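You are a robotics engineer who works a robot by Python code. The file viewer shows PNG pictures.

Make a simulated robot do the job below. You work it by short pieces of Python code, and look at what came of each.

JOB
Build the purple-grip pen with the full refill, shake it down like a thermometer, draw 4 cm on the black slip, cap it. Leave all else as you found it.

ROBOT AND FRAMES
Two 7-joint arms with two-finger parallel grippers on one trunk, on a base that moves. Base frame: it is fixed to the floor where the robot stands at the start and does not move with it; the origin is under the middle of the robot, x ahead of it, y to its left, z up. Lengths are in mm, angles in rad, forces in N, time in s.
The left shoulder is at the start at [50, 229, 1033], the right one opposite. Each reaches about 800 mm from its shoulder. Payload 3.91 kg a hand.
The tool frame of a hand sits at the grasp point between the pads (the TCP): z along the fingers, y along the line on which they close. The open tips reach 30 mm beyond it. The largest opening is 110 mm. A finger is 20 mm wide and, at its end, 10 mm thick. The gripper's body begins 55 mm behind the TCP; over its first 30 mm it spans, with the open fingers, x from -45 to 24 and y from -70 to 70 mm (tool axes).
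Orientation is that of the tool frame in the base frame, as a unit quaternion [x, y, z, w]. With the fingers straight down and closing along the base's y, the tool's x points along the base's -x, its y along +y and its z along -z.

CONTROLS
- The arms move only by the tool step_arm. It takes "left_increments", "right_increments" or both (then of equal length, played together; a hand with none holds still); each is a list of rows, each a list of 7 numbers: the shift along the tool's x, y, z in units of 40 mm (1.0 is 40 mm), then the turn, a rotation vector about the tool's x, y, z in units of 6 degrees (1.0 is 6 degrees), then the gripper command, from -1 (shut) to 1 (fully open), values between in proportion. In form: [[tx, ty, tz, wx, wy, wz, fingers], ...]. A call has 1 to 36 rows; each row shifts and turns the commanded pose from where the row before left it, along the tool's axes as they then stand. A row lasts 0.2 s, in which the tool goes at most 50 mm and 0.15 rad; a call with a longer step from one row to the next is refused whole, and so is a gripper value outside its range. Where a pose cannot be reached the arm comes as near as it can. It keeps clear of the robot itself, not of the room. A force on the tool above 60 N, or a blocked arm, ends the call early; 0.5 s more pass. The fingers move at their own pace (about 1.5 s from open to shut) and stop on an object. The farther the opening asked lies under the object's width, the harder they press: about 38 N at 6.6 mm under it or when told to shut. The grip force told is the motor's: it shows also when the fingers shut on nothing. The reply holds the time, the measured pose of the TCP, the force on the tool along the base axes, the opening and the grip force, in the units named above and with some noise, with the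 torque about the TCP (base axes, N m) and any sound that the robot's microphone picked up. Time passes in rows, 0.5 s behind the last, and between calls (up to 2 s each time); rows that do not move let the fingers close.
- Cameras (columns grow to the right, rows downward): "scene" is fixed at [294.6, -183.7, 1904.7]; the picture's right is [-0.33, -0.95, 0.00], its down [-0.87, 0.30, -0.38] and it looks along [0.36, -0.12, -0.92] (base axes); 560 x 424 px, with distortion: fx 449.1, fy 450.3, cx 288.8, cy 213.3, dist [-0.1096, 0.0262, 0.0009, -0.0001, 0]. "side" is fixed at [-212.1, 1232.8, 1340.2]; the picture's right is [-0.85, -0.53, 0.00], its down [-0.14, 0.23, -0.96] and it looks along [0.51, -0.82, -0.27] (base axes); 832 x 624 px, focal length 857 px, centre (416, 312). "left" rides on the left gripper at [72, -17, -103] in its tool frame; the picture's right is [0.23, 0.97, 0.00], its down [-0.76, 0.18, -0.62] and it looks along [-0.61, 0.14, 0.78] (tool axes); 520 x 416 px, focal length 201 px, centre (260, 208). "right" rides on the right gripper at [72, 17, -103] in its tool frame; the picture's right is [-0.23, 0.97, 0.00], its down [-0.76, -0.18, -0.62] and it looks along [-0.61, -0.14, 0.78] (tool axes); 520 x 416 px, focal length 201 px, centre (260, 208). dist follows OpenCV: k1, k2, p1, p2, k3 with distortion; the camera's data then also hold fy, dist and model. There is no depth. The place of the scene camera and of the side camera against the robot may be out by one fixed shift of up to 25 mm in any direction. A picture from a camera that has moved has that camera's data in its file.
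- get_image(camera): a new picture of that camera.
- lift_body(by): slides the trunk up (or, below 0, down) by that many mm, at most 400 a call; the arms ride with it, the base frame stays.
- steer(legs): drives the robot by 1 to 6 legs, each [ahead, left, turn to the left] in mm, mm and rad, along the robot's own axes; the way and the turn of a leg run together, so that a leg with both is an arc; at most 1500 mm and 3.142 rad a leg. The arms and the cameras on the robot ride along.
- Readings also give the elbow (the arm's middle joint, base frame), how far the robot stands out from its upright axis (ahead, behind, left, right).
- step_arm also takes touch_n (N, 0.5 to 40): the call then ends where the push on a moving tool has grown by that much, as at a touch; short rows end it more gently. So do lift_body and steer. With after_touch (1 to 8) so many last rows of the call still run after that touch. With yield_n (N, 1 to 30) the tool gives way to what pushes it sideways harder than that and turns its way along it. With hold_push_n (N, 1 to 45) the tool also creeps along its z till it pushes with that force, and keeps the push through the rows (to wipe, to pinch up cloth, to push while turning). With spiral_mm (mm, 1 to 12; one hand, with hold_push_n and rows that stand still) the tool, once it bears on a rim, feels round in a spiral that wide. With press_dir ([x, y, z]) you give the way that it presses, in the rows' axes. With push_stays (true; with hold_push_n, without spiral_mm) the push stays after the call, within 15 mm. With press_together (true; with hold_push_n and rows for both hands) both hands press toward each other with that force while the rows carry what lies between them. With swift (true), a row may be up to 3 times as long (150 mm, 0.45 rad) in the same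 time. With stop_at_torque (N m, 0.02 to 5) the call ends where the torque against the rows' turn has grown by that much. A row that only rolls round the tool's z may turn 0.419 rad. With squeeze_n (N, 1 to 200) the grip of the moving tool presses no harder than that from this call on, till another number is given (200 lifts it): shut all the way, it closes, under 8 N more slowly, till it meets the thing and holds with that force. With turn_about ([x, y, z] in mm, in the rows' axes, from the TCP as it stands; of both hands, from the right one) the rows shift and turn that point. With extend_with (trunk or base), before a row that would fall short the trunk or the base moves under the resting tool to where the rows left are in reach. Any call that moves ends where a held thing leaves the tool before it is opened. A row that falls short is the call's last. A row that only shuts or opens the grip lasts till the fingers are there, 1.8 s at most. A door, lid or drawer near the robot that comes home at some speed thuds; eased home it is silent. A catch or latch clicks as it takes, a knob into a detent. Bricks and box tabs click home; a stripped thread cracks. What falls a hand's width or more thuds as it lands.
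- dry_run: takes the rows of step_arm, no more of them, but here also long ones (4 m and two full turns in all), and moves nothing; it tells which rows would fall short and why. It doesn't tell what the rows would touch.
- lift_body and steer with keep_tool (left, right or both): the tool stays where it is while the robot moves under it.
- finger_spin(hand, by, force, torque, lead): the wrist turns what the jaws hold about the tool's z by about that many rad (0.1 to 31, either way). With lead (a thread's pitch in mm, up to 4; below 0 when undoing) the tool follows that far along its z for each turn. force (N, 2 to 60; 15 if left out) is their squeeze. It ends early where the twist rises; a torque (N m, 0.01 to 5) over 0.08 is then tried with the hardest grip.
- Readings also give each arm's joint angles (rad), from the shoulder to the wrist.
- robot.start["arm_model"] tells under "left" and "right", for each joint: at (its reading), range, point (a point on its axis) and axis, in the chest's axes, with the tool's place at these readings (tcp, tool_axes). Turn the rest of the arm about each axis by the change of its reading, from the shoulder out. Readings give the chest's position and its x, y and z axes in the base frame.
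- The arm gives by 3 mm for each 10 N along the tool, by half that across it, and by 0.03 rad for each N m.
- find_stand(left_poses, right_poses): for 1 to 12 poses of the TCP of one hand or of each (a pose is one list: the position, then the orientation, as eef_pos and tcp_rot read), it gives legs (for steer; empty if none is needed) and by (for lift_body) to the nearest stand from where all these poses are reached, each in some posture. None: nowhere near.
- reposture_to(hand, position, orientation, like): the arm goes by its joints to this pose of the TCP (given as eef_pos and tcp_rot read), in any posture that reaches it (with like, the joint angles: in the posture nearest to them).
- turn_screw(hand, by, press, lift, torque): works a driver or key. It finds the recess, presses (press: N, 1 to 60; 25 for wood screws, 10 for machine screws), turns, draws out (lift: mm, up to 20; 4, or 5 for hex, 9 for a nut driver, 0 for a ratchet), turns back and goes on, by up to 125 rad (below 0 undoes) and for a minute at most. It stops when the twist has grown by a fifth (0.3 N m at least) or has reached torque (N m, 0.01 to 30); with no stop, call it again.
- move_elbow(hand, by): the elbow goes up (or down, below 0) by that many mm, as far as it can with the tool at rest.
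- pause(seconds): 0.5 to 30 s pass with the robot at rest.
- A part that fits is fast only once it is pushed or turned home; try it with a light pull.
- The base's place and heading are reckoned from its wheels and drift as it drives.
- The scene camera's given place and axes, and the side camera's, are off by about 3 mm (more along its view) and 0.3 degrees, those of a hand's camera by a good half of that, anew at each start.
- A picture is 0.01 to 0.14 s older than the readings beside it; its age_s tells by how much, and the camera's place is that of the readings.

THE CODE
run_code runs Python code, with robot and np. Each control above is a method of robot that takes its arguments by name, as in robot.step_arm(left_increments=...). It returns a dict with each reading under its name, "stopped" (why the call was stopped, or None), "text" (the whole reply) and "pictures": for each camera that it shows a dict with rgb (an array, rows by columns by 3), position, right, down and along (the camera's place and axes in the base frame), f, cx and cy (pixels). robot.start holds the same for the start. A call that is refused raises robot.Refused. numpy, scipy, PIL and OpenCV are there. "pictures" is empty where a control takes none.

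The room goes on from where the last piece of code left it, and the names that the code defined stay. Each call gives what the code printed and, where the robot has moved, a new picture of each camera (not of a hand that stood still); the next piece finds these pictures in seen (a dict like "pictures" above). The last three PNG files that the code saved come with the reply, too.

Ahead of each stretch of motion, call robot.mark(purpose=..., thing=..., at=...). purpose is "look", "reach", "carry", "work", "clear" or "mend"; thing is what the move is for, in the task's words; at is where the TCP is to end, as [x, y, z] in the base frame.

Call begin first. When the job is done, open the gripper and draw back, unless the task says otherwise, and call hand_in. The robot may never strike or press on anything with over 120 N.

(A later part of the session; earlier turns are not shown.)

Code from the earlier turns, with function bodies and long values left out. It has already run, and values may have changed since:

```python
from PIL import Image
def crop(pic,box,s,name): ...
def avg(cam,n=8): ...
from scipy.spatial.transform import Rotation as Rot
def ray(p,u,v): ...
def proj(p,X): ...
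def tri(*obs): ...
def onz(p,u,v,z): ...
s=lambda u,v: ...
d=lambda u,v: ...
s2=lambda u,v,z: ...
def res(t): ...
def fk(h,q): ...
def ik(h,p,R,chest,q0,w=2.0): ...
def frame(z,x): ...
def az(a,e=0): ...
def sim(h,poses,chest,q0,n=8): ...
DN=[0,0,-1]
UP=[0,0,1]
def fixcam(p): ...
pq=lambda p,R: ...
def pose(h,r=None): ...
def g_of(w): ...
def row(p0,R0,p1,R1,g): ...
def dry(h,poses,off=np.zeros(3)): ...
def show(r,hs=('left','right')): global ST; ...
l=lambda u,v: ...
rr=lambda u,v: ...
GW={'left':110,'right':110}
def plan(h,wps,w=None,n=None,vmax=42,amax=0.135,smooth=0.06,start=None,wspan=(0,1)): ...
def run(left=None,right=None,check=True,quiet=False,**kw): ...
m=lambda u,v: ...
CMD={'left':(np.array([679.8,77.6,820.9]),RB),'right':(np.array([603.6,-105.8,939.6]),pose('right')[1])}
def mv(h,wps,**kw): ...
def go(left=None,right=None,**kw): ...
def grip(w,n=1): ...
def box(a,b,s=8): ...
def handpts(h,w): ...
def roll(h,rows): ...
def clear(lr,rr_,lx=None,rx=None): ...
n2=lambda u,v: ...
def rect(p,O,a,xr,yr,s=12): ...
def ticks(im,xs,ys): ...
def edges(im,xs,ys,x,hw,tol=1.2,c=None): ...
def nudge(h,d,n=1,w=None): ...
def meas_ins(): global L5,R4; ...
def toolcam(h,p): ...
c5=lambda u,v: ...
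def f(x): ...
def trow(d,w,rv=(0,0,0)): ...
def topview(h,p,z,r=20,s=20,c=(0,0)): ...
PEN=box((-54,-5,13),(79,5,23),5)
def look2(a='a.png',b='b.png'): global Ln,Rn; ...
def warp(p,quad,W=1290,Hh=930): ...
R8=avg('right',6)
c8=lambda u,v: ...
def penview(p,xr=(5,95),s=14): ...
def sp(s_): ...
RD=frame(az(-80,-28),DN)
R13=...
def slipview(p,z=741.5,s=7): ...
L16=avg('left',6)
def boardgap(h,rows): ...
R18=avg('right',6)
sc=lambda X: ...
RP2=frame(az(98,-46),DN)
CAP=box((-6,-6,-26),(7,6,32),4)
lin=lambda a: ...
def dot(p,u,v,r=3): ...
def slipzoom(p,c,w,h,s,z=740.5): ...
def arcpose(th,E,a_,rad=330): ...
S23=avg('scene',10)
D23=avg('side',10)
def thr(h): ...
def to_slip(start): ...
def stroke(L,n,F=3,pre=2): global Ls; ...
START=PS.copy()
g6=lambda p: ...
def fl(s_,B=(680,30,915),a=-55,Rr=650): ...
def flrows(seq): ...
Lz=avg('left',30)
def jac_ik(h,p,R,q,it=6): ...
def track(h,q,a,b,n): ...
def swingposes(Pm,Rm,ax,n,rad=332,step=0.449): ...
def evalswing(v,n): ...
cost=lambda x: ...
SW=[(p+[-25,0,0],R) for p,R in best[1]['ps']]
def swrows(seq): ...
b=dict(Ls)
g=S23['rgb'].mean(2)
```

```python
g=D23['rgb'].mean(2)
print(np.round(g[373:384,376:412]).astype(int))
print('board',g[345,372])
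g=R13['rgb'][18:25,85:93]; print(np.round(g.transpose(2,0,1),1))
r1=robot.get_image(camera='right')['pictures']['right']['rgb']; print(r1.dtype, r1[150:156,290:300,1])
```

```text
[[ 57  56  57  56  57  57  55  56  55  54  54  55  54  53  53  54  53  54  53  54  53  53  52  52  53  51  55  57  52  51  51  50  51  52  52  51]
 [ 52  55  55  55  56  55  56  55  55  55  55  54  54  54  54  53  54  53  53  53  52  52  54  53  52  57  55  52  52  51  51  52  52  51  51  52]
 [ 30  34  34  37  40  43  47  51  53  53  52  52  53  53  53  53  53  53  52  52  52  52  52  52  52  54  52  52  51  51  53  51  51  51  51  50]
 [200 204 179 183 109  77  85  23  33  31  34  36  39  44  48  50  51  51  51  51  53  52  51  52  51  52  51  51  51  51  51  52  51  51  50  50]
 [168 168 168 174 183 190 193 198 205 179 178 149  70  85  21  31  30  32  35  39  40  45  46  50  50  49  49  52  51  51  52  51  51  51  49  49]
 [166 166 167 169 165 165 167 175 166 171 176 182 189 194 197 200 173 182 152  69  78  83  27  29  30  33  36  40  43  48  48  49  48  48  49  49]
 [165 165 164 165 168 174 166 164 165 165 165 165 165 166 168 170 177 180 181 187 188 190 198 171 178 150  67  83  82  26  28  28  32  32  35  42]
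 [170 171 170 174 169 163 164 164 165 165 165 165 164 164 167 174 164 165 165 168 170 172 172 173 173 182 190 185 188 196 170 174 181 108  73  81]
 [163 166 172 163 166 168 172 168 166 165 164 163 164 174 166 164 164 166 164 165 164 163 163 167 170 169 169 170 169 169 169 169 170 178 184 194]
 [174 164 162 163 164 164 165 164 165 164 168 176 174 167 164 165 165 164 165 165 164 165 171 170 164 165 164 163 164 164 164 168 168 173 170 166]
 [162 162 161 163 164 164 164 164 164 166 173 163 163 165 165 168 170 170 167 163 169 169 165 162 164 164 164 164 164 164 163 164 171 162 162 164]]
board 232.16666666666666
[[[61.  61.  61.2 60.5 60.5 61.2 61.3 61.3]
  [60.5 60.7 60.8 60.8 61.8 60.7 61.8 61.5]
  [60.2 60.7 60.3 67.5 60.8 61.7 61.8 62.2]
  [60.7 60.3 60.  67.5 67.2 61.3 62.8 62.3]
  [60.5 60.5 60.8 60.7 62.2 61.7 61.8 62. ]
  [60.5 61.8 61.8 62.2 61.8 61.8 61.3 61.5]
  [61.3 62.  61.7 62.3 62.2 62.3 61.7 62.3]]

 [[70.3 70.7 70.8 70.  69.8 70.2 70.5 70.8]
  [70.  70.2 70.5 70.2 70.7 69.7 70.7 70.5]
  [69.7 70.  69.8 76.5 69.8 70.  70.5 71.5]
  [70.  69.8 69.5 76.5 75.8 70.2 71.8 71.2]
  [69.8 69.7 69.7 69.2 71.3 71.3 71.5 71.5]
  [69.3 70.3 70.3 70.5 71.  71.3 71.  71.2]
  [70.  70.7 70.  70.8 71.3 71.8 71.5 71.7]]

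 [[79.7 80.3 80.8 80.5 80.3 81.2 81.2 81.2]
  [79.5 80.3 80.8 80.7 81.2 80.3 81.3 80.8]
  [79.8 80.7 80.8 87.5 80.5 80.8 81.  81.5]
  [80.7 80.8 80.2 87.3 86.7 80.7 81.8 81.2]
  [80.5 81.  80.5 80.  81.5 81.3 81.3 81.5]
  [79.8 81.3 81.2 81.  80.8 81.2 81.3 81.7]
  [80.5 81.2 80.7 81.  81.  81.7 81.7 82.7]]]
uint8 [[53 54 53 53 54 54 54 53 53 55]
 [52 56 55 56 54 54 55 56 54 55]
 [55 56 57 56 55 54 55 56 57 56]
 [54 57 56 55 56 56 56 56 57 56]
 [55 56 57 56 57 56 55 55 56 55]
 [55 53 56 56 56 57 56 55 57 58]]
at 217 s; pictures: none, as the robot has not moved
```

```python
CMD['left']=(pose('left')[0]+[0,0,-1],RD); CMD['right']=(pose('right')[0]+[0,0,-4],RP2)
G2=np.array([690,-480,740.2]); RV2=frame(DN,az(-70))
ac=-68; RU2=frame(az(ac,-3),UP); U2=np.array([655,-45,850.])
lr=mv('left',[(CMD['left'][0]+[0,10,40],RD),([668,-110,870],frame(az((-80+ac)/2,-12),az((-80+ac)/2-90))),(U2,RU2)],smooth=0.03)
rr_=mv('right',[(CMD['right'][0]+[0,0,22],RP2),(G2+[0,0,32+25],RV2),(G2+[0,0,32+9],RV2)],smooth=0.04)
clear(lr,rr_,PEN,CAP); boardgap('right',rr_); boardgap('left',lr); print(len(lr))
robot.mark(purpose='mend',thing='cap, stood aside to check the nose cone',at=(G2+[0,0,32]).tolist())
r=go(lr,rr_)
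if r: print(r['left_elbow'])
```

```text
gap [ 33.  53.  87. 118. 149. 180. 212. 234. 242. 249. 256. 264. 271. 278. 284. 290. 296. 302. 308. 314. 320. 325. 330. 335. 340. 344. 346.]
zmin [[742. 762. 773. 777. 780. 785. 791. 799. 807. 810. 809. 809. 810. 812. 806. 799. 793. 789. 786. 785. 786. 787. 791. 795. 796. 795. 795.]
 [746. 759. 759. 759. 760. 762. 764. 757. 749. 749. 749. 749. 749. 749. 749. 749. 749. 749. 749. 749. 749. 749. 749. 749. 749. 749. 749.]]
board [46, 55, 63, 71, 78, 85, 92, 92, 89]
board [79, 89, 94, 96, 99, 97, 94, 93, 92, 94, 97, 101, 106, 113, 118, 124, 131, 137, 128, 121, 114, 109, 106, 103, 103, 103, 103]
27
t 223.5 stopped None
  left [654.2, -43.5, 850.9] [0.602, -0.405, 0.571, 0.384] F [0.7, -0.7, -0.7] T [0.0, 0.0, -0.01] w 10.1 gf 38.0 q [0.745, 0.49, -1.332, 1.763, 2.88, 0.014, 1.098]
  right [687.1, -480.9, 774.4] [0.818, -0.575, -0.004, 0.0] F [0.1, 0.1, -0.3] T [0.0, 0.02, -0.01] w 11.8 gf 27.8 q [1.25, 1.162, -1.534, 1.154, -1.58, 1.29, 1.215]
  * left joints allow a turn about the tool's z of [5.76, -1.745]
  * right joints allow a turn about the tool's z of [1.745, -4.189]
   err left [-0.8  1.5  0.9] [0.04 0.   0.15]
   err right [-2.9 -0.9 -6.8] [ 0.26  0.38 -0.21]
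[463.3, 406.4, 887.9]
at 224 s; pictures: scene, right, left, side
```

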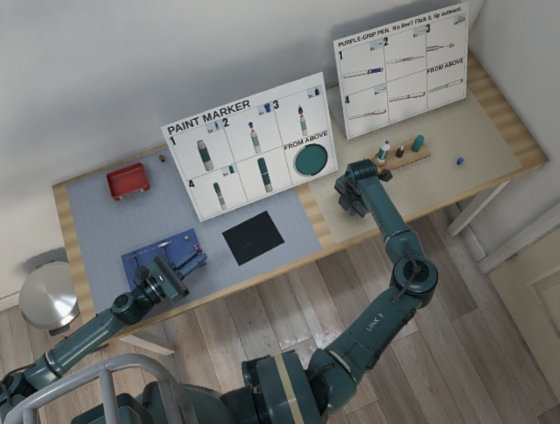

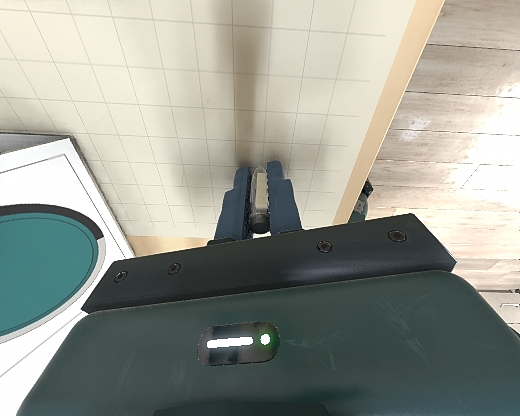

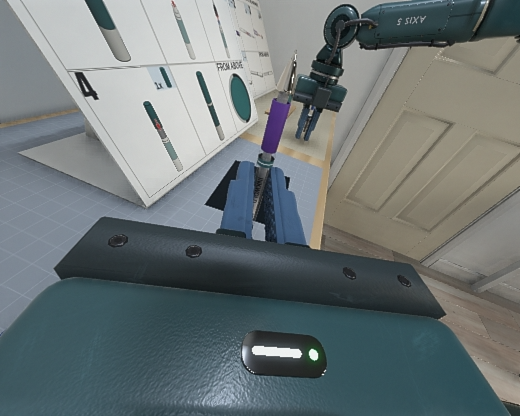

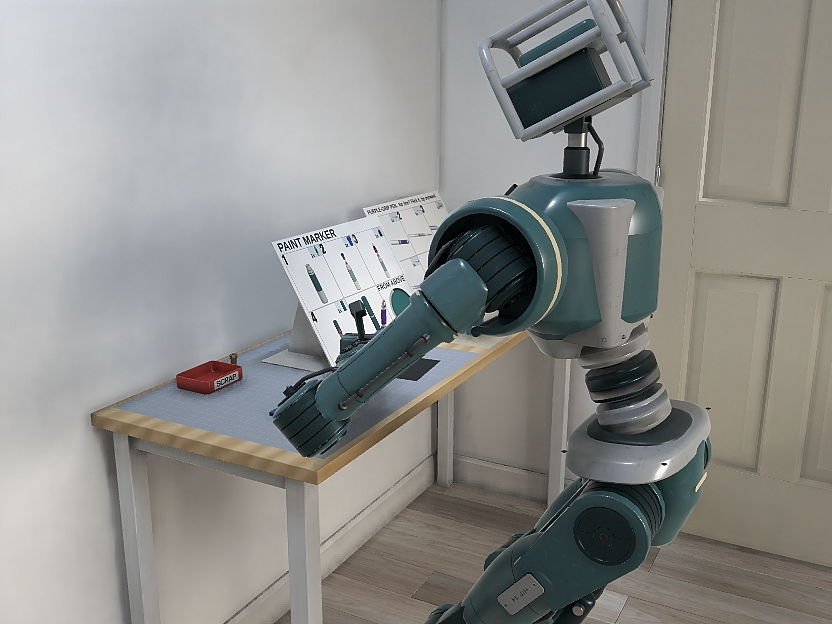

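```python
r=run(right=[trow((0,0,0.7),0)]*8,touch_n=2.0,quiet=True)
CAPPOSE=pose('right')
if r['stopped']:
    CMD['right']=pose('right'); CMD['left']=pose('left')
    PT2=CMD['left'][0]+CMD['left'][1]@[76,0,13]; print(PT2)
    RC3=frame(DN,az(30))
    GW['right']=26
    rr_=grip(26)+mv('right',[(CMD['right'][0]+[0,0,95],RV2),([PT2[0],PT2[1]-60,985],frame(DN,az(22))),([PT2[0],PT2[1],972],RC3),([PT2[0],PT2[1],955],RC3)],smooth=0.025)
    clear([],rr_,PEN); boardgap('right',rr_); print([p.round().tolist() for p,_,_ in roll('right',rr_)][:6])
    robot.mark(purpose='mend',thing='nose cone, to check that it is tight',at=[PT2[0],PT2[1],940])
    r=go(right=rr_)
    look2(); R24=Rn
```

```text
t 225.8 stopped stopped in row 8 (right hand): the force on the tool changed by as much as was asked; the commanded pose now lies on the row's line, as far along as the tool got
  right [687.4, -480.4, 772.0] [0.818, -0.575, -0.004, 0.0] F [0.6, 0.3, -0.7] T [0.0, 0.02, 0.02] w 11.8 gf 27.7 q [1.244, 1.161, -1.534, 1.148, -1.58, 1.285, 1.213]
  * right joints allow a turn about the tool's z of [1.745, -4.189]
  * stopped in row 8 (right hand) the force on the tool changed by as much as was asked; the commanded pose now lies on the row's line, as far along as the tool got
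[660.5  -59.51 926.07]
gap [348. 348. 347. 349. 330. 295. 261. 229. 200. 173. 150. 131. 117. 106.  80.  52.  30.  17.   6.   3.]
zmin [[796. 796. 796. 796. 796. 796. 796. 796. 796. 796. 796. 796. 796. 796. 796. 796. 796. 796. 796. 796.]
 [742. 752. 781. 820. 842. 852. 861. 871. 880. 889. 899. 908. 917. 927. 936. 945. 952. 946. 932. 925.]]
board [86, 91, 106, 125, 136, 142, 148, 154, 160, 162, 161, 162, 165, 169, 172, 174, 176, 171, 164, 160]
[[687.0, -480.0, 772.0], [687.0, -480.0, 782.0], [687.0, -480.0, 812.0], [687.0, -479.0, 850.0], [686.0, -463.0, 872.0], [684.0, -435.0, 882.0]]
t 230.5 stopped None
  left [654.2, -43.6, 851.0] [0.601, -0.407, 0.57, 0.385] F [-0.1, -0.3, -0.5] T [0.04, -0.04, 0.01] w 10.1 gf 38.2 q [0.75, 0.492, -1.333, 1.766, 2.878, 0.016, 1.103]
  right [661.6, -58.5, 954.6] [0.966, 0.257, 0.001, 0.003] F [0.3, -0.2, -0.3] T [-0.01, 0.03, -0.01] w 25.8 gf 0.0 q [1.592, 0.562, -1.435, 1.772, -1.527, 1.716, 0.695]
  * right joints allow a turn about the tool's z of [2.269, -3.665]
   err right [ 1.1   1.01 -0.4 ] [-0.3 -0.2 -0.2]
at 230 s; pictures: scene, right, side, a.png, b.png
```

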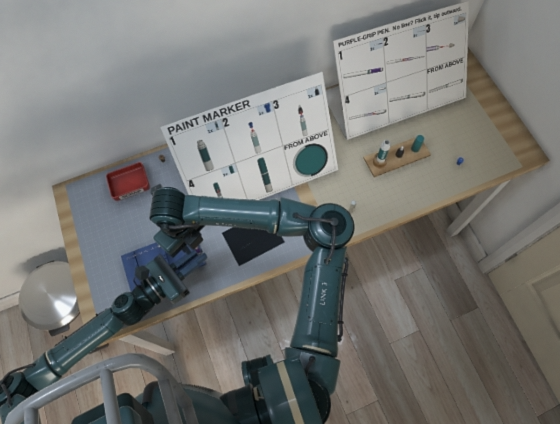

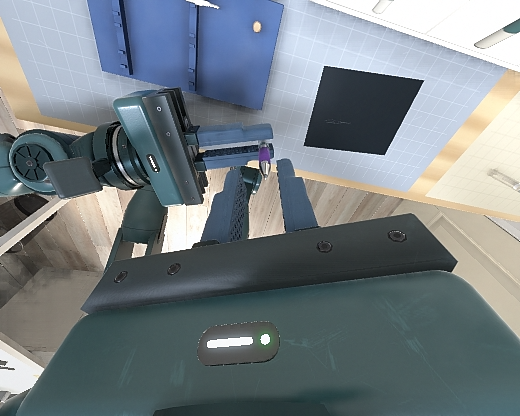

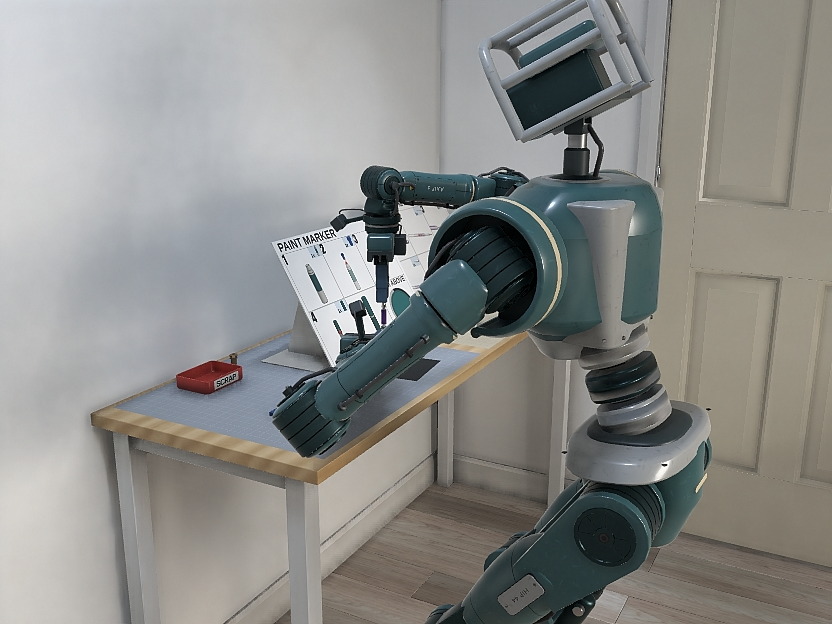

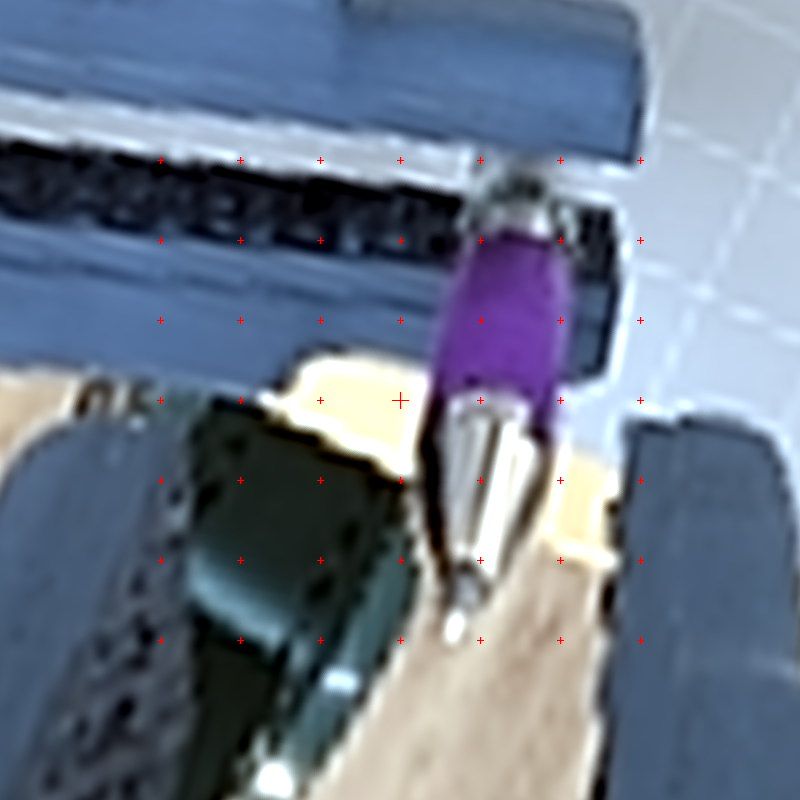

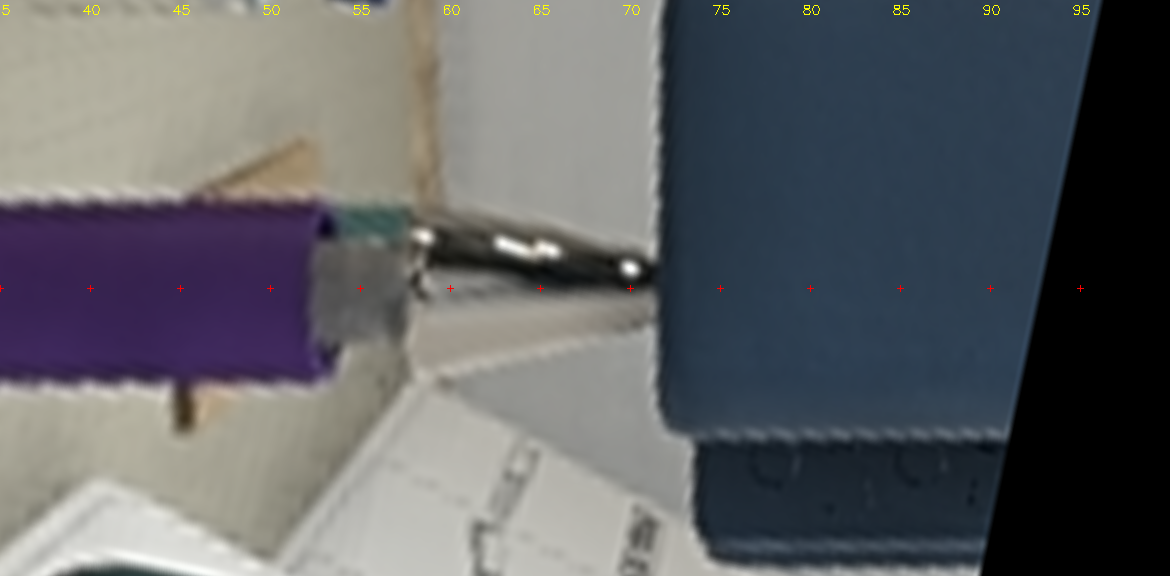

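```python
crop(R24,(300,100,370,155),14,'c.png'); print(np.round(R24['rgb'].mean(2)[117:127,322:352]).astype(int))
def pen_axis(Ln,Rn,guess=None,xs_=(28,33,38,43,48),hw=5.05):
    pL,RL=pose('left'); Oa=pL+RL@[0,0,19.5]; a=RL@np.array([1,0,-0.03]); a/=np.linalg.norm(a); ims=[]
    for it in range(2):
        N=[];ims=[]
        for p in (Ln,Rn):
            im,xs,ys,b=rect(p,Oa,a,(0,90),(-12,12)); ims.append(ticks(im,xs,ys)); pur=(im[...,0]+im[...,2])/2-im[...,1]; pur=pur/(im.sum(2)+30); cs=[]
            for x in xs_:
                i=np.argmin(abs(xs-x)); col=pur[:,i-20:i+20].mean(1); mk=np.where(col>0.5*np.percentile(col,80))[0]; cs.append((ys[mk[0]]+ys[mk[-1]])/2)
            k=np.polyfit(xs_,cs,1); A=Oa+k[1]*b; d=a+k[0]*b; n=np.cross(d,A-p['position']); n/=np.linalg.norm(n); N.append((n,n@A))
        a=np.cross(N[0][0],N[1][0]); a/=np.linalg.norm(a); a*=np.sign(a@RL[:,0])
        Oa=np.linalg.solve(np.array([N[0][0],N[1][0],RL[:,0]]),[N[0][1],N[1][1],RL[:,0]@pL])
    Image.fromarray(np.vstack(ims)).save('a.png')
    print('origin',Oa,'in tool',RL.T@(Oa-pL),'axis',a.round(4).tolist(),'in tool',(RL.T@a).round(4).tolist()); return Oa,a
Oa,aa=pen_axis(Ln,Rn)
```

```text
[[50 50 49 49 48 49 48 47 48 48 47 47 47 48 47 48 48 47 47 47 48 48 48 48 48 48 48 48 48 48]
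 [49 49 49 49 48 49 50 46 46 46 45 45 46 47 47 48 47 47 47 47 48 47 47 47 48 48 48 48 47 48]
 [48 49 48 45 45 48 56 55 51 52 67 47 45 45 46 47 47 48 54 47 47 47 48 47 48 47 48 47 48 47]
 [48 48 51 63 77 51 55 55 47 47 42 52 63 53 49 49 45 45 45 46 47 48 47 47 47 47 48 48 48 48]
 [47 47 50 45 46 44 42 44 48 49 55 64 41 47 47 46 62 55 67 44 41 42 43 43 47 46 47 46 46 48]
 [47 48 47 46 57 67 78 76 77 76 61 59 63 44 45 43 56 45 65 94 82 91 84 69 64 48 43 50 56 47]
 [47 46 46 47 45 47 42 41 41 41 46 56 74 55 62 71 65 50 52 48 43 42 47 44 60 60 73 64 55 45]
 [46 46 46 46 46 45 45 44 45 45 44 43 43 42 43 42 43 45 49 45 45 45 45 46 45 45 49 45 48 50]
 [46 45 45 45 45 46 45 44 45 44 44 44 45 45 46 45 46 46 46 47 46 46 47 47 47 47 46 46 47 46]
 [46 46 46 45 45 45 44 45 44 44 45 44 44 44 46 45 45 46 46 46 46 47 46 47 46 47 46 47 46 46]]
origin [660.61 -62.89 849.91] in tool [-0.    1.23 20.31] axis [0.0061, -0.0196, 0.9998] in tool [0.9994, 0.0004, -0.0333]
at 230 s; pictures: c.png, a.png
```

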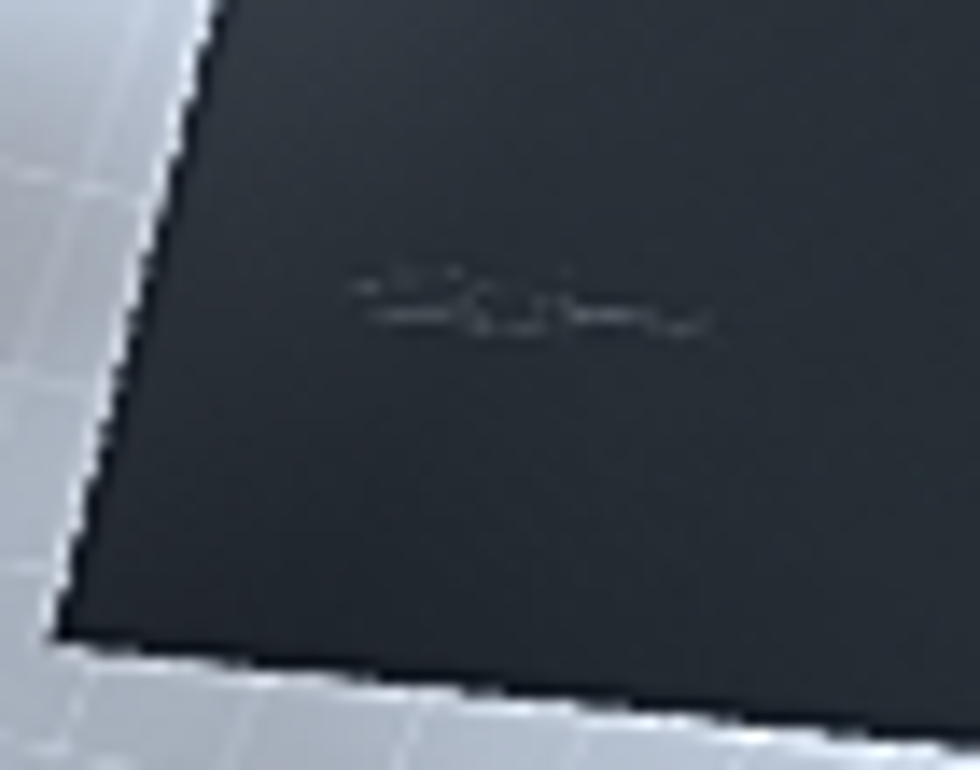

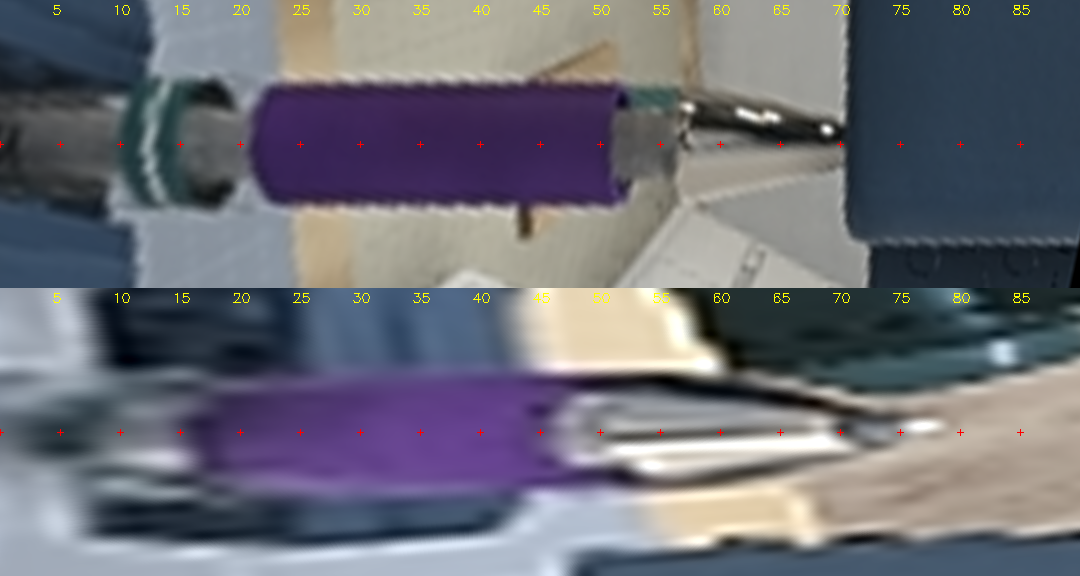

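```python
CMD['right']=(pose('right')[0],RC3)
RC4=frame([-0.004,0.012,-1],az(105))
rr_=mv('right',[([661.3,-63.2,939.2],RC4)],w=18); clear([],rr_)
r=go(right=rr_); look2()
```

```text
gap [55. 54. 53. 53. 56. 56. 54. 53. 52. 50. 49. 49.]
zmin [[809. 809. 809. 809. 809. 809. 809. 809. 809. 809. 809. 809.]
 [924. 923. 921. 920. 918. 917. 915. 914. 912. 911. 909. 909.]]
t 233.3 stopped None
  left [654.2, -43.6, 850.9] [0.601, -0.407, 0.57, 0.385] F [-0.1, -0.2, 0.2] T [0.0, 0.0, 0.01] w 10.1 gf 38.0 q [0.75, 0.49, -1.333, 1.766, 2.878, 0.016, 1.103]
  right [659.2, -62.5, 938.2] [0.609, 0.793, 0.003, -0.005] F [0.0, -0.6, 0.2] T [-0.01, -0.02, 0.0] w 19.8 gf 0.1 q [1.541, 0.583, -1.419, 1.789, -1.557, 1.7, -0.623]
  * right joints allow a turn about the tool's z of [3.491, -2.269]
   err right [-2.1  0.7 -1. ] [-0.07  0.02 -0.05]
at 233 s; pictures: scene, right, side, a.png, b.png
```

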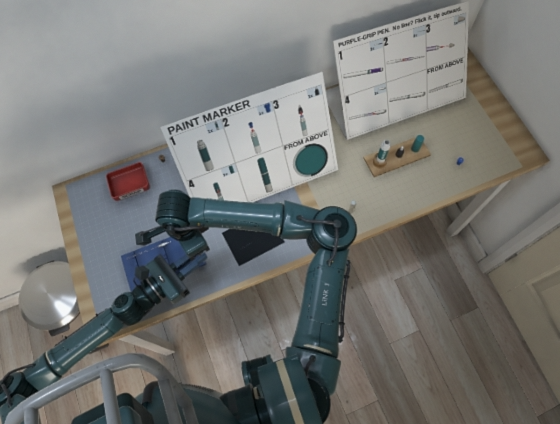

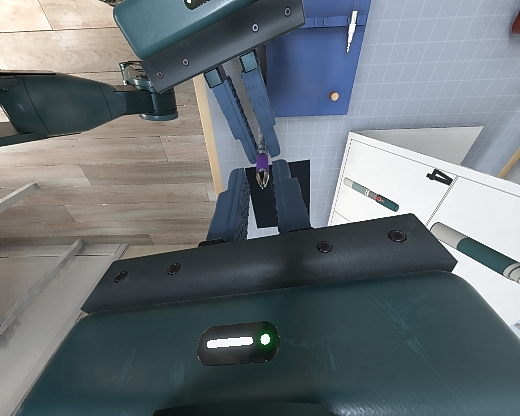

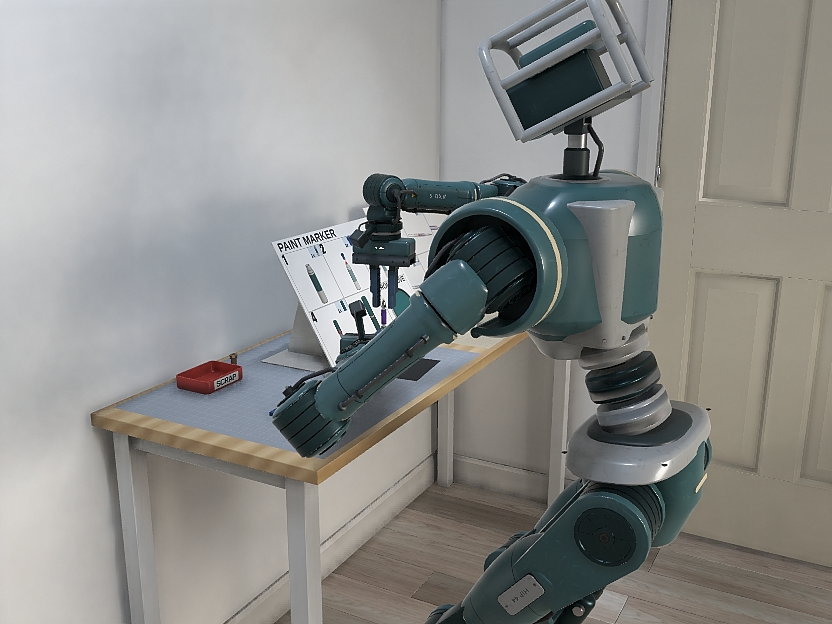

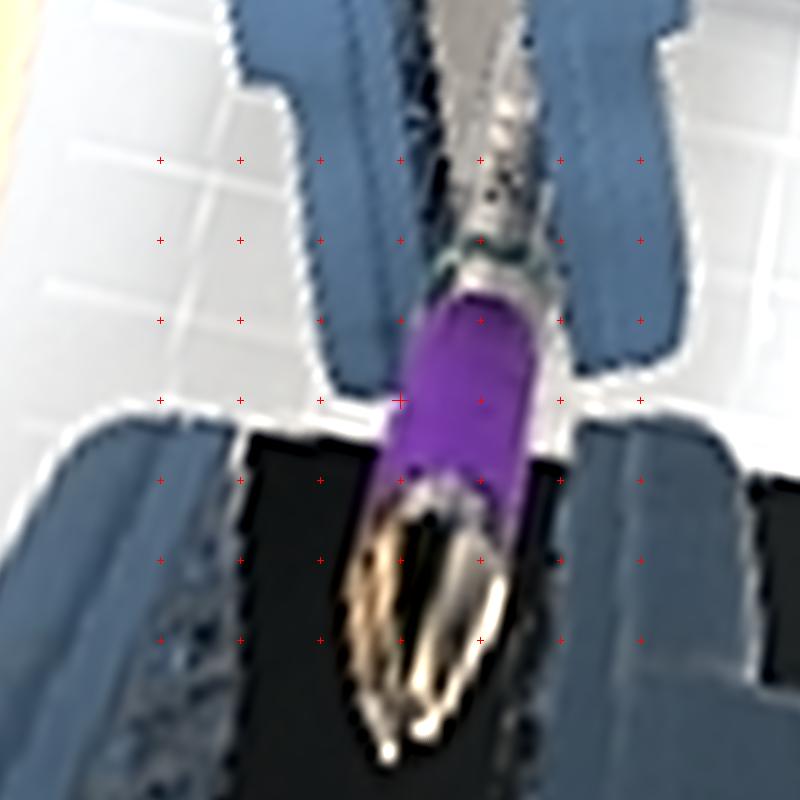

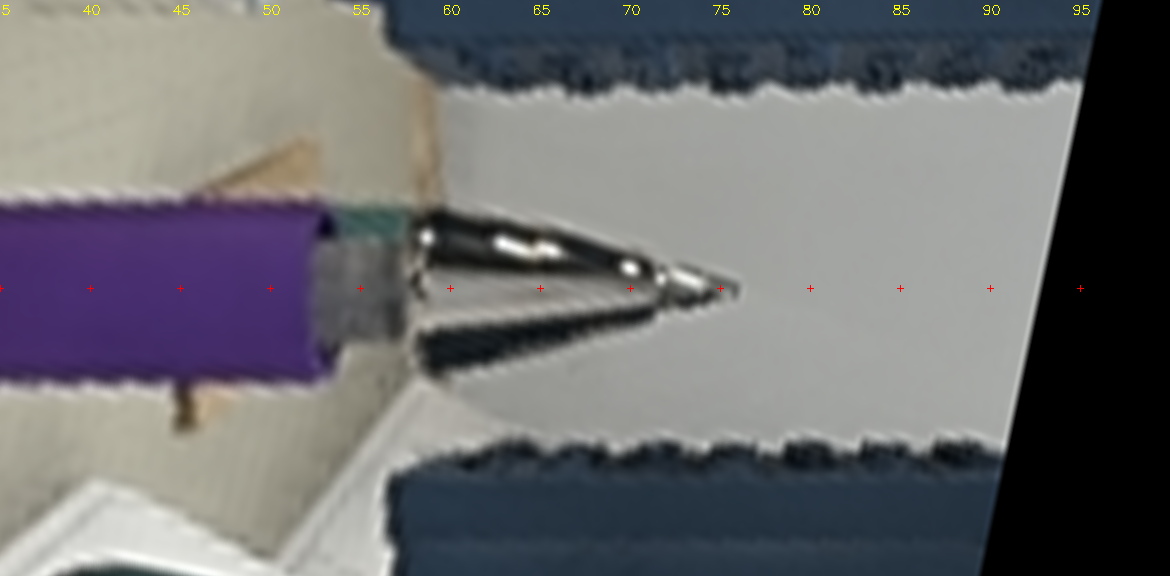

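```python
r=run(right=[trow((-0.65,0.7,-0.65),16)]*2+grip(0),squeeze_n=30); look2()
```

```text
t 234.2 stopped None
  left [654.4, -43.8, 851.1] [0.602, -0.406, 0.57, 0.385] F [-0.1, 0.2, 0.4] T [-0.01, -0.04, -0.01] w 10.1 gf 38.2 q [0.752, 0.49, -1.335, 1.766, 2.88, 0.017, 1.105]
  right [663.3, -63.2, 940.6] [0.608, 0.794, 0.004, -0.006] F [0.8, -0.7, 0.0] T [0.02, 0.01, -0.02] w 7.7 gf 30.0 q [1.545, 0.585, -1.415, 1.782, -1.555, 1.702, -0.635]
  * right joints allow a turn about the tool's z of [3.665, -2.269]
at 234 s; pictures: scene, right, side, a.png, b.png
```

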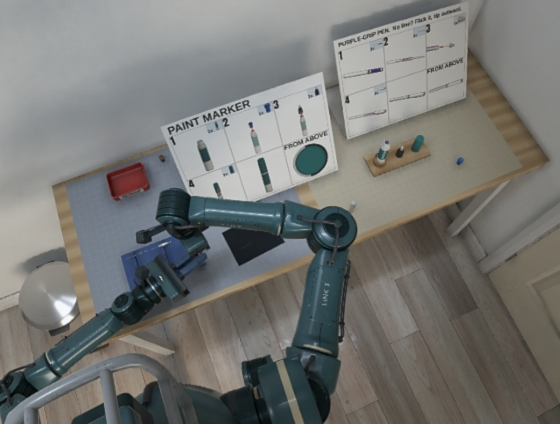

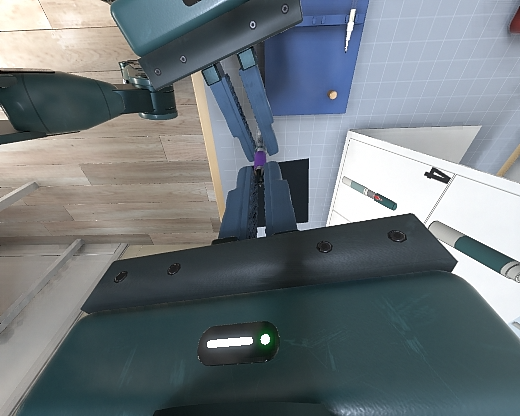

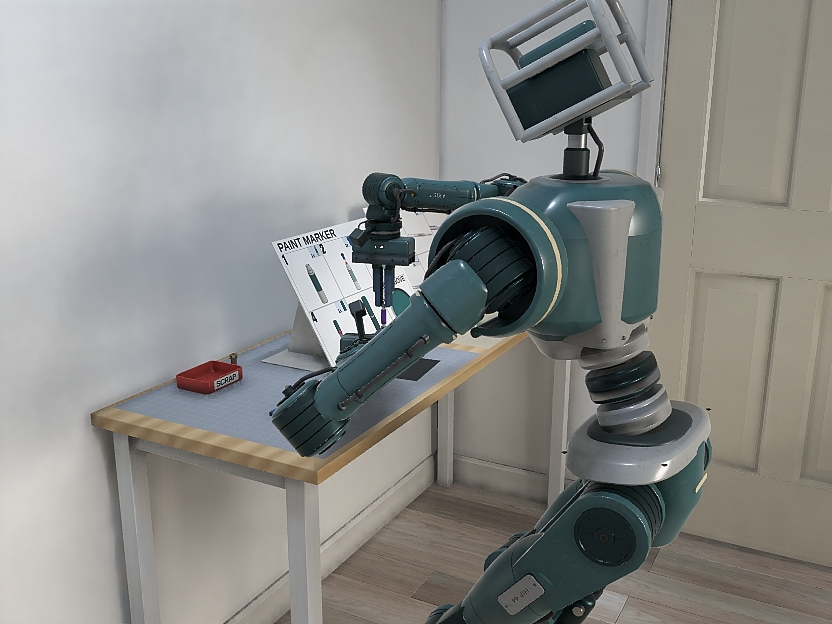

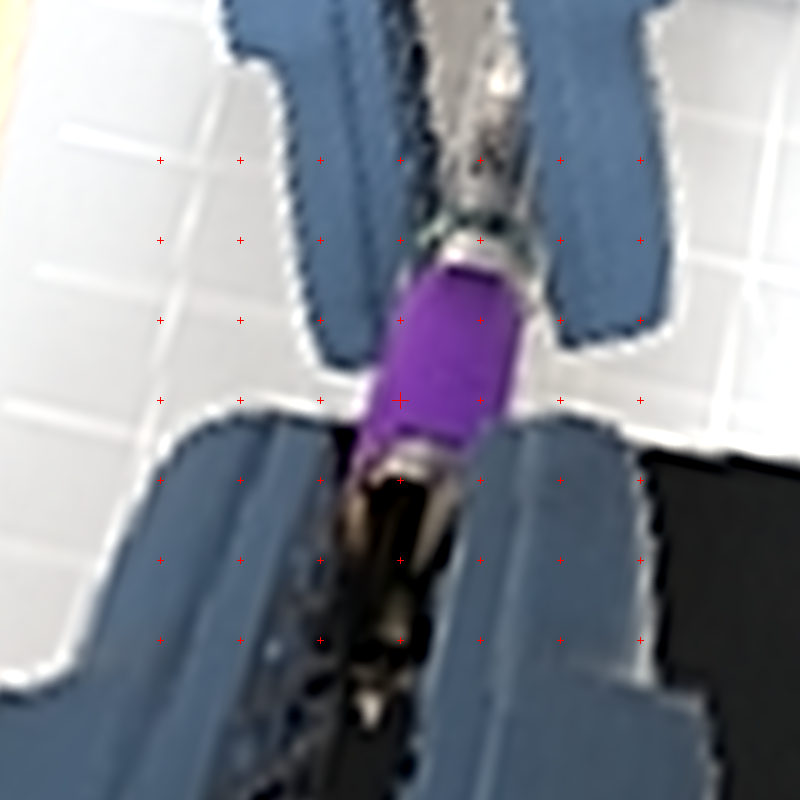

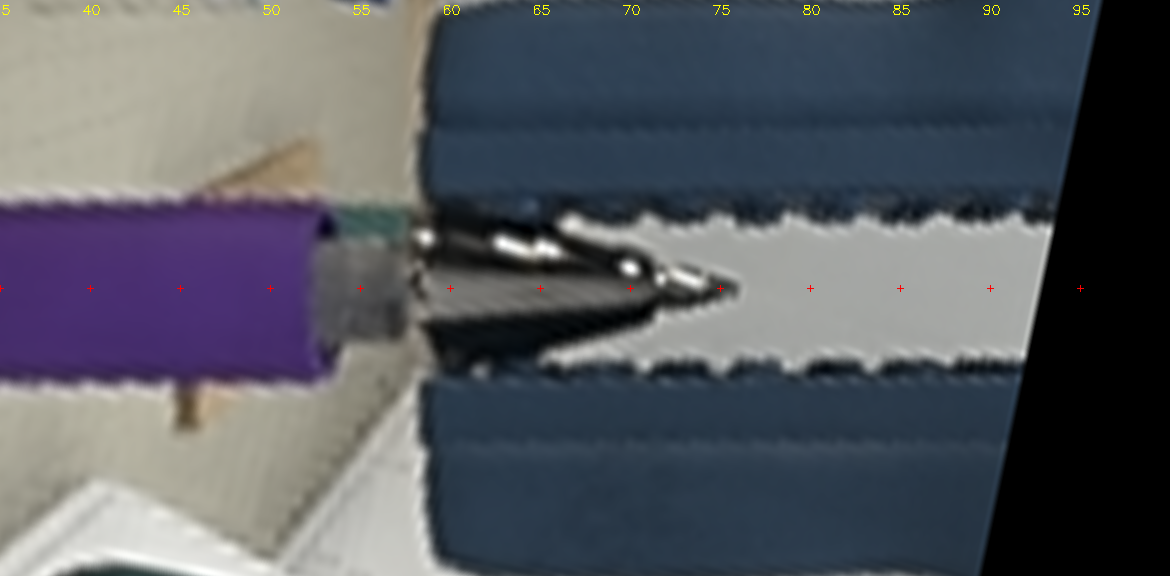

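```python
import inspect
print(pose('left'),pose('right'))
look2()
```

```text
(array([654.4, -43.8, 851.1]), array([[ 0.02, -0.93,  0.37],
       [-0.05, -0.37, -0.93],
       [ 1.  ,  0.  , -0.05]])) (array([663.3, -63.2, 940.6]), array([[-0.26,  0.97, -0.  ],
       [ 0.97,  0.26,  0.01],
       [ 0.01, -0.  , -1.  ]]))
at 234 s; pictures: a.png, b.png
```

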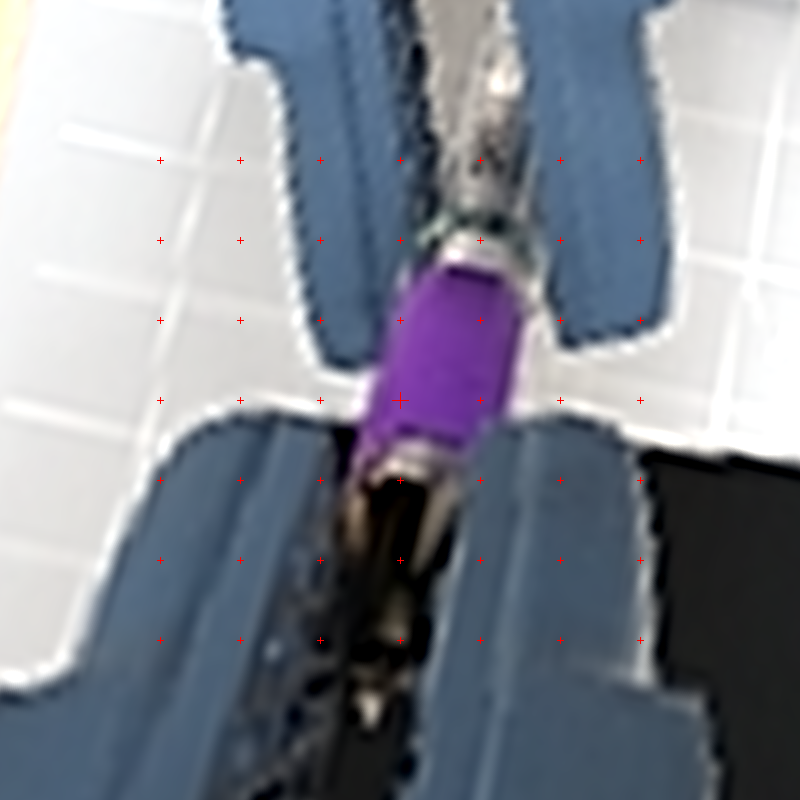

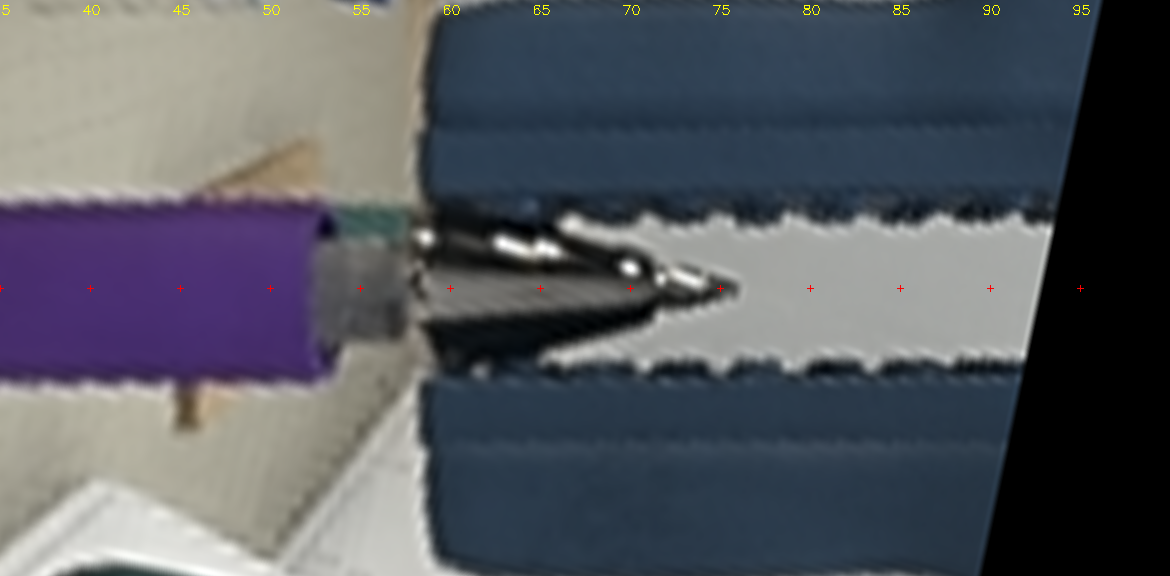

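```python
robot.mark(purpose='work',thing='nose cone, screwing it tight',at=pose('right')[0].tolist())
R0=pose('right')[1]
r=run(right=[trow((0,0,0.008),0,(0,0,0.06))]*30,stop_at_torque=0.12)
print(r['text'])
print(np.degrees(Rot.from_matrix(R0.T@pose('right')[1]).as_rotvec()))
look2()
```

```text
t 244.5 stopped None
  left [654.8, -45.4, 851.2] [0.605, -0.408, 0.567, 0.384] F [1.8, -3.1, -5.7] T [0.24, 0.17, -0.06] w 10.1 gf 38.1 q [0.761, 0.49, -1.346, 1.763, 2.883, 0.021, 1.108]
  right [661.3, -65.8, 942.6] [1.0, 0.016, -0.005, -0.007] F [-2.6, 2.7, 5.6] T [0.07, 0.05, 0.07] w 5.8 gf 29.7 q [1.552, 0.586, -1.422, 1.78, -1.545, 1.7, 1.164]
  * right joints allow a turn about the tool's z of [1.745, -4.014]
time_s: 244.5
left_eef_pos: [654.8, -45.4, 851.2]
left_tcp_rot: [0.605, -0.408, 0.567, 0.384]
left_contact_force: [1.8, -3.1, -5.7]
left_wrist_torque: [0.24, 0.17, -0.06]
left_gripper_width: 10.1
left_grip_force: 38.1
left_joint angles: [0.761, 0.49, -1.346, 1.763, 2.883, 0.021, 1.108]
left_elbow: [465.1, 404.1, 891.8]
right_eef_pos: [661.3, -65.8, 942.6]
right_tcp_rot: [1.0, 0.016, -0.005, -0.007]
right_contact_force: [-2.6, 2.7, 5.6]
right_wrist_torque: [0.07, 0.05, 0.07]
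right_gripper_width: 5.8
right_grip_force: 29.7
right_joint angles: [1.552, 0.586, -1.422, 1.78, -1.545, 1.7, 1.164]
right_elbow: [535.3, -333.6, 1088.3]
right joints allow a turn about the tool's z of: [1.745, -4.014]
trunk travel left (down, up): [-314.0, 189.0]
robot x, y, heading: [211.7, 50.8, 0.002]
stands out: [548.0, 295.0, 420.0, 446.0]
chest position: [216.3, 46.0, 1093.1]
chest axes: [[1.0, 0.0019, 0.0], [-0.0019, 1.0, 0.0], [0.0, 0.0, 1.0]]
[  0.3   -0.21 103.28]
at 244 s; pictures: scene, right, side, a.png, b.png
```

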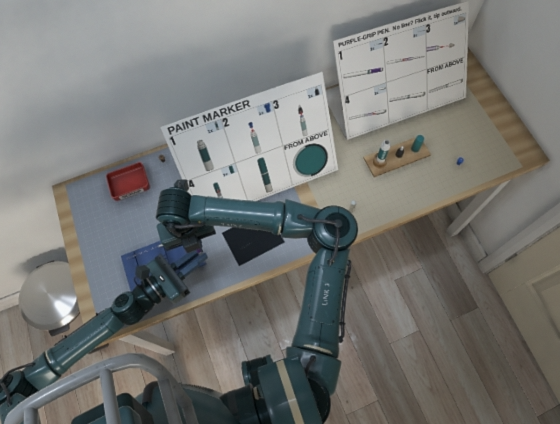

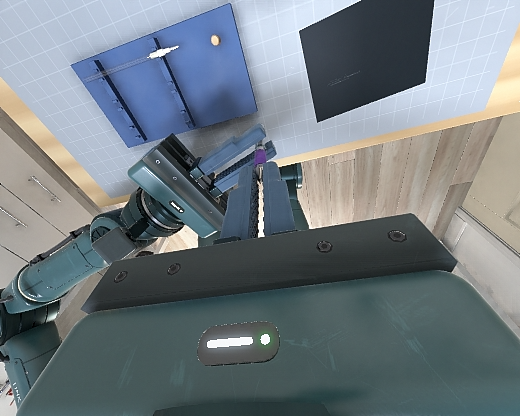

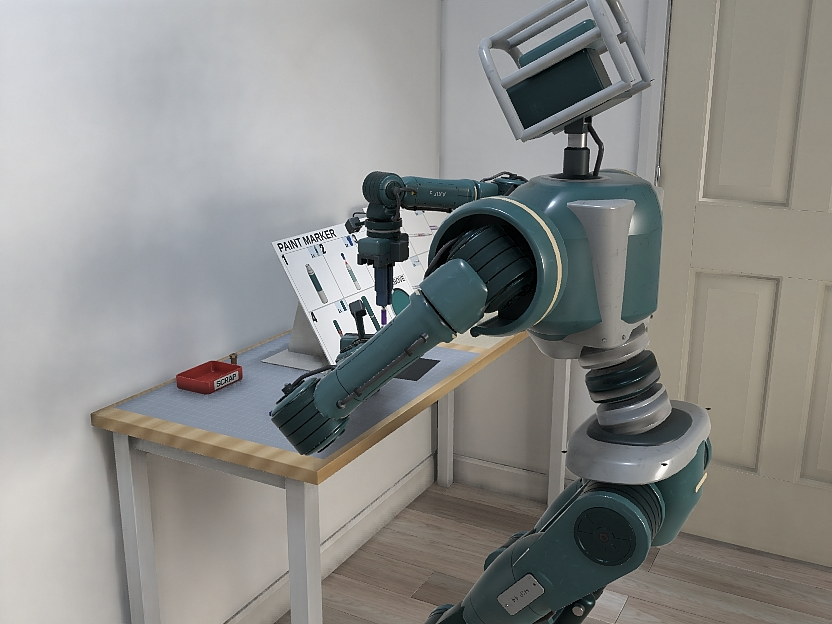

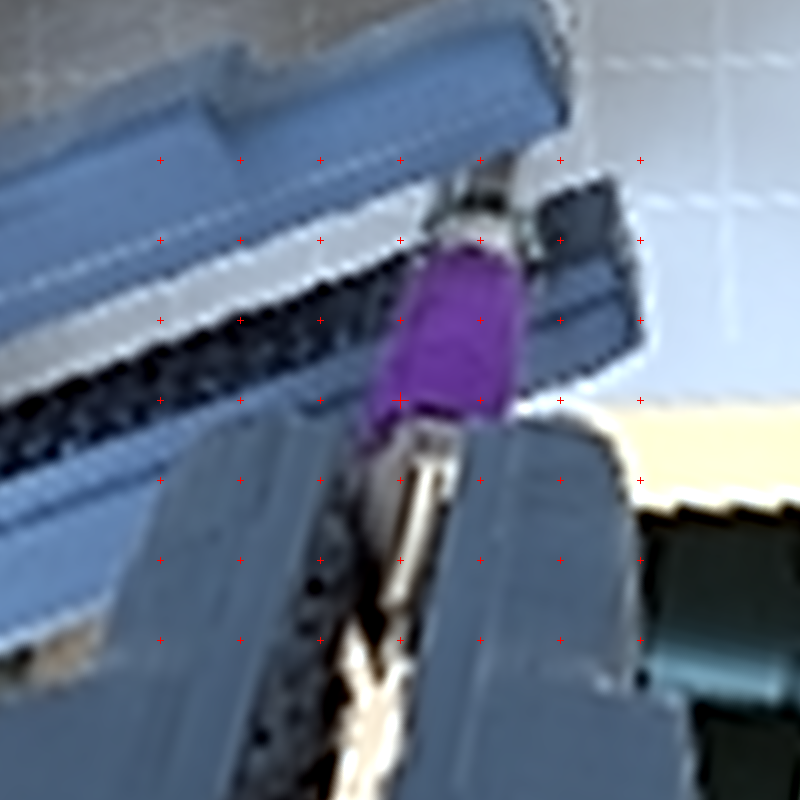

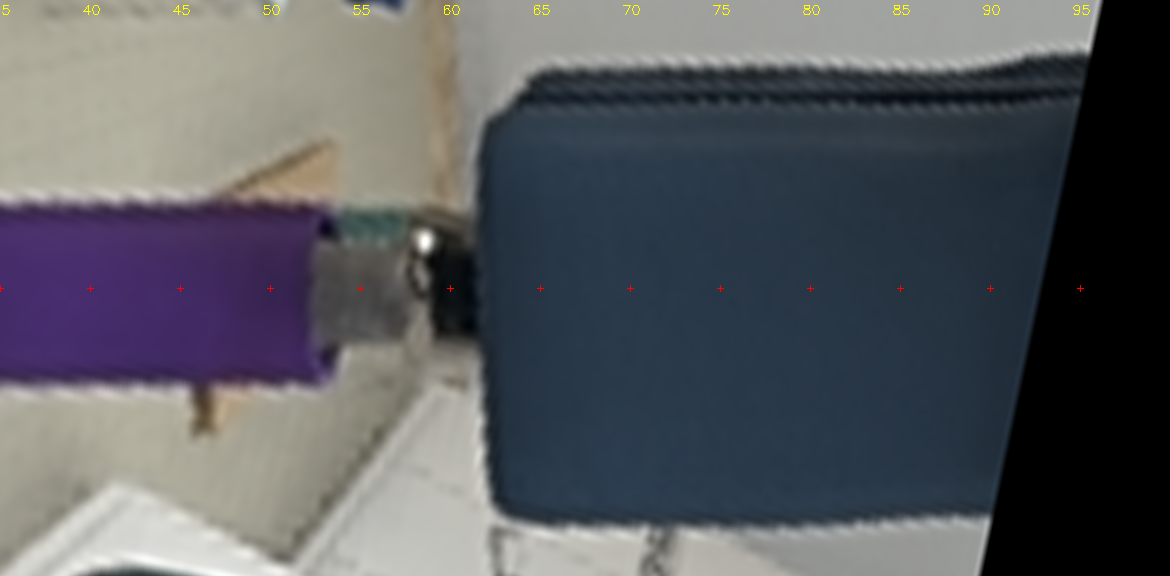

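```python
Image.fromarray(Ls['rgb'].astype(np.uint8)).resize((1040,832),Image.BICUBIC).save('a.png')
Image.fromarray(L16['rgb'].astype(np.uint8)).crop((220,0,380,110)).resize((1280,880),Image.NEAREST).save('b.png')
Image.fromarray(R18['rgb'].astype(np.uint8)).resize((1040,832),Image.BICUBIC).save('c.png')
for p,R in SW: print(p,R[:,0])
```

```text
[ 769.12   -3.71 1228.  ] [ 0.02 -0.99 -0.12]
[ 829.79   45.57 1102.54] [ 0.2  -0.84 -0.49]
[ 876.99  150.42 1009.65] [ 0.35 -0.53 -0.77]
[901.34 290.06 967.74] [ 0.42 -0.11 -0.9 ]
[898.03 436.82 985.13] [ 0.41  0.33 -0.85]
at 244 s; pictures: a.png, b.png, c.png
```

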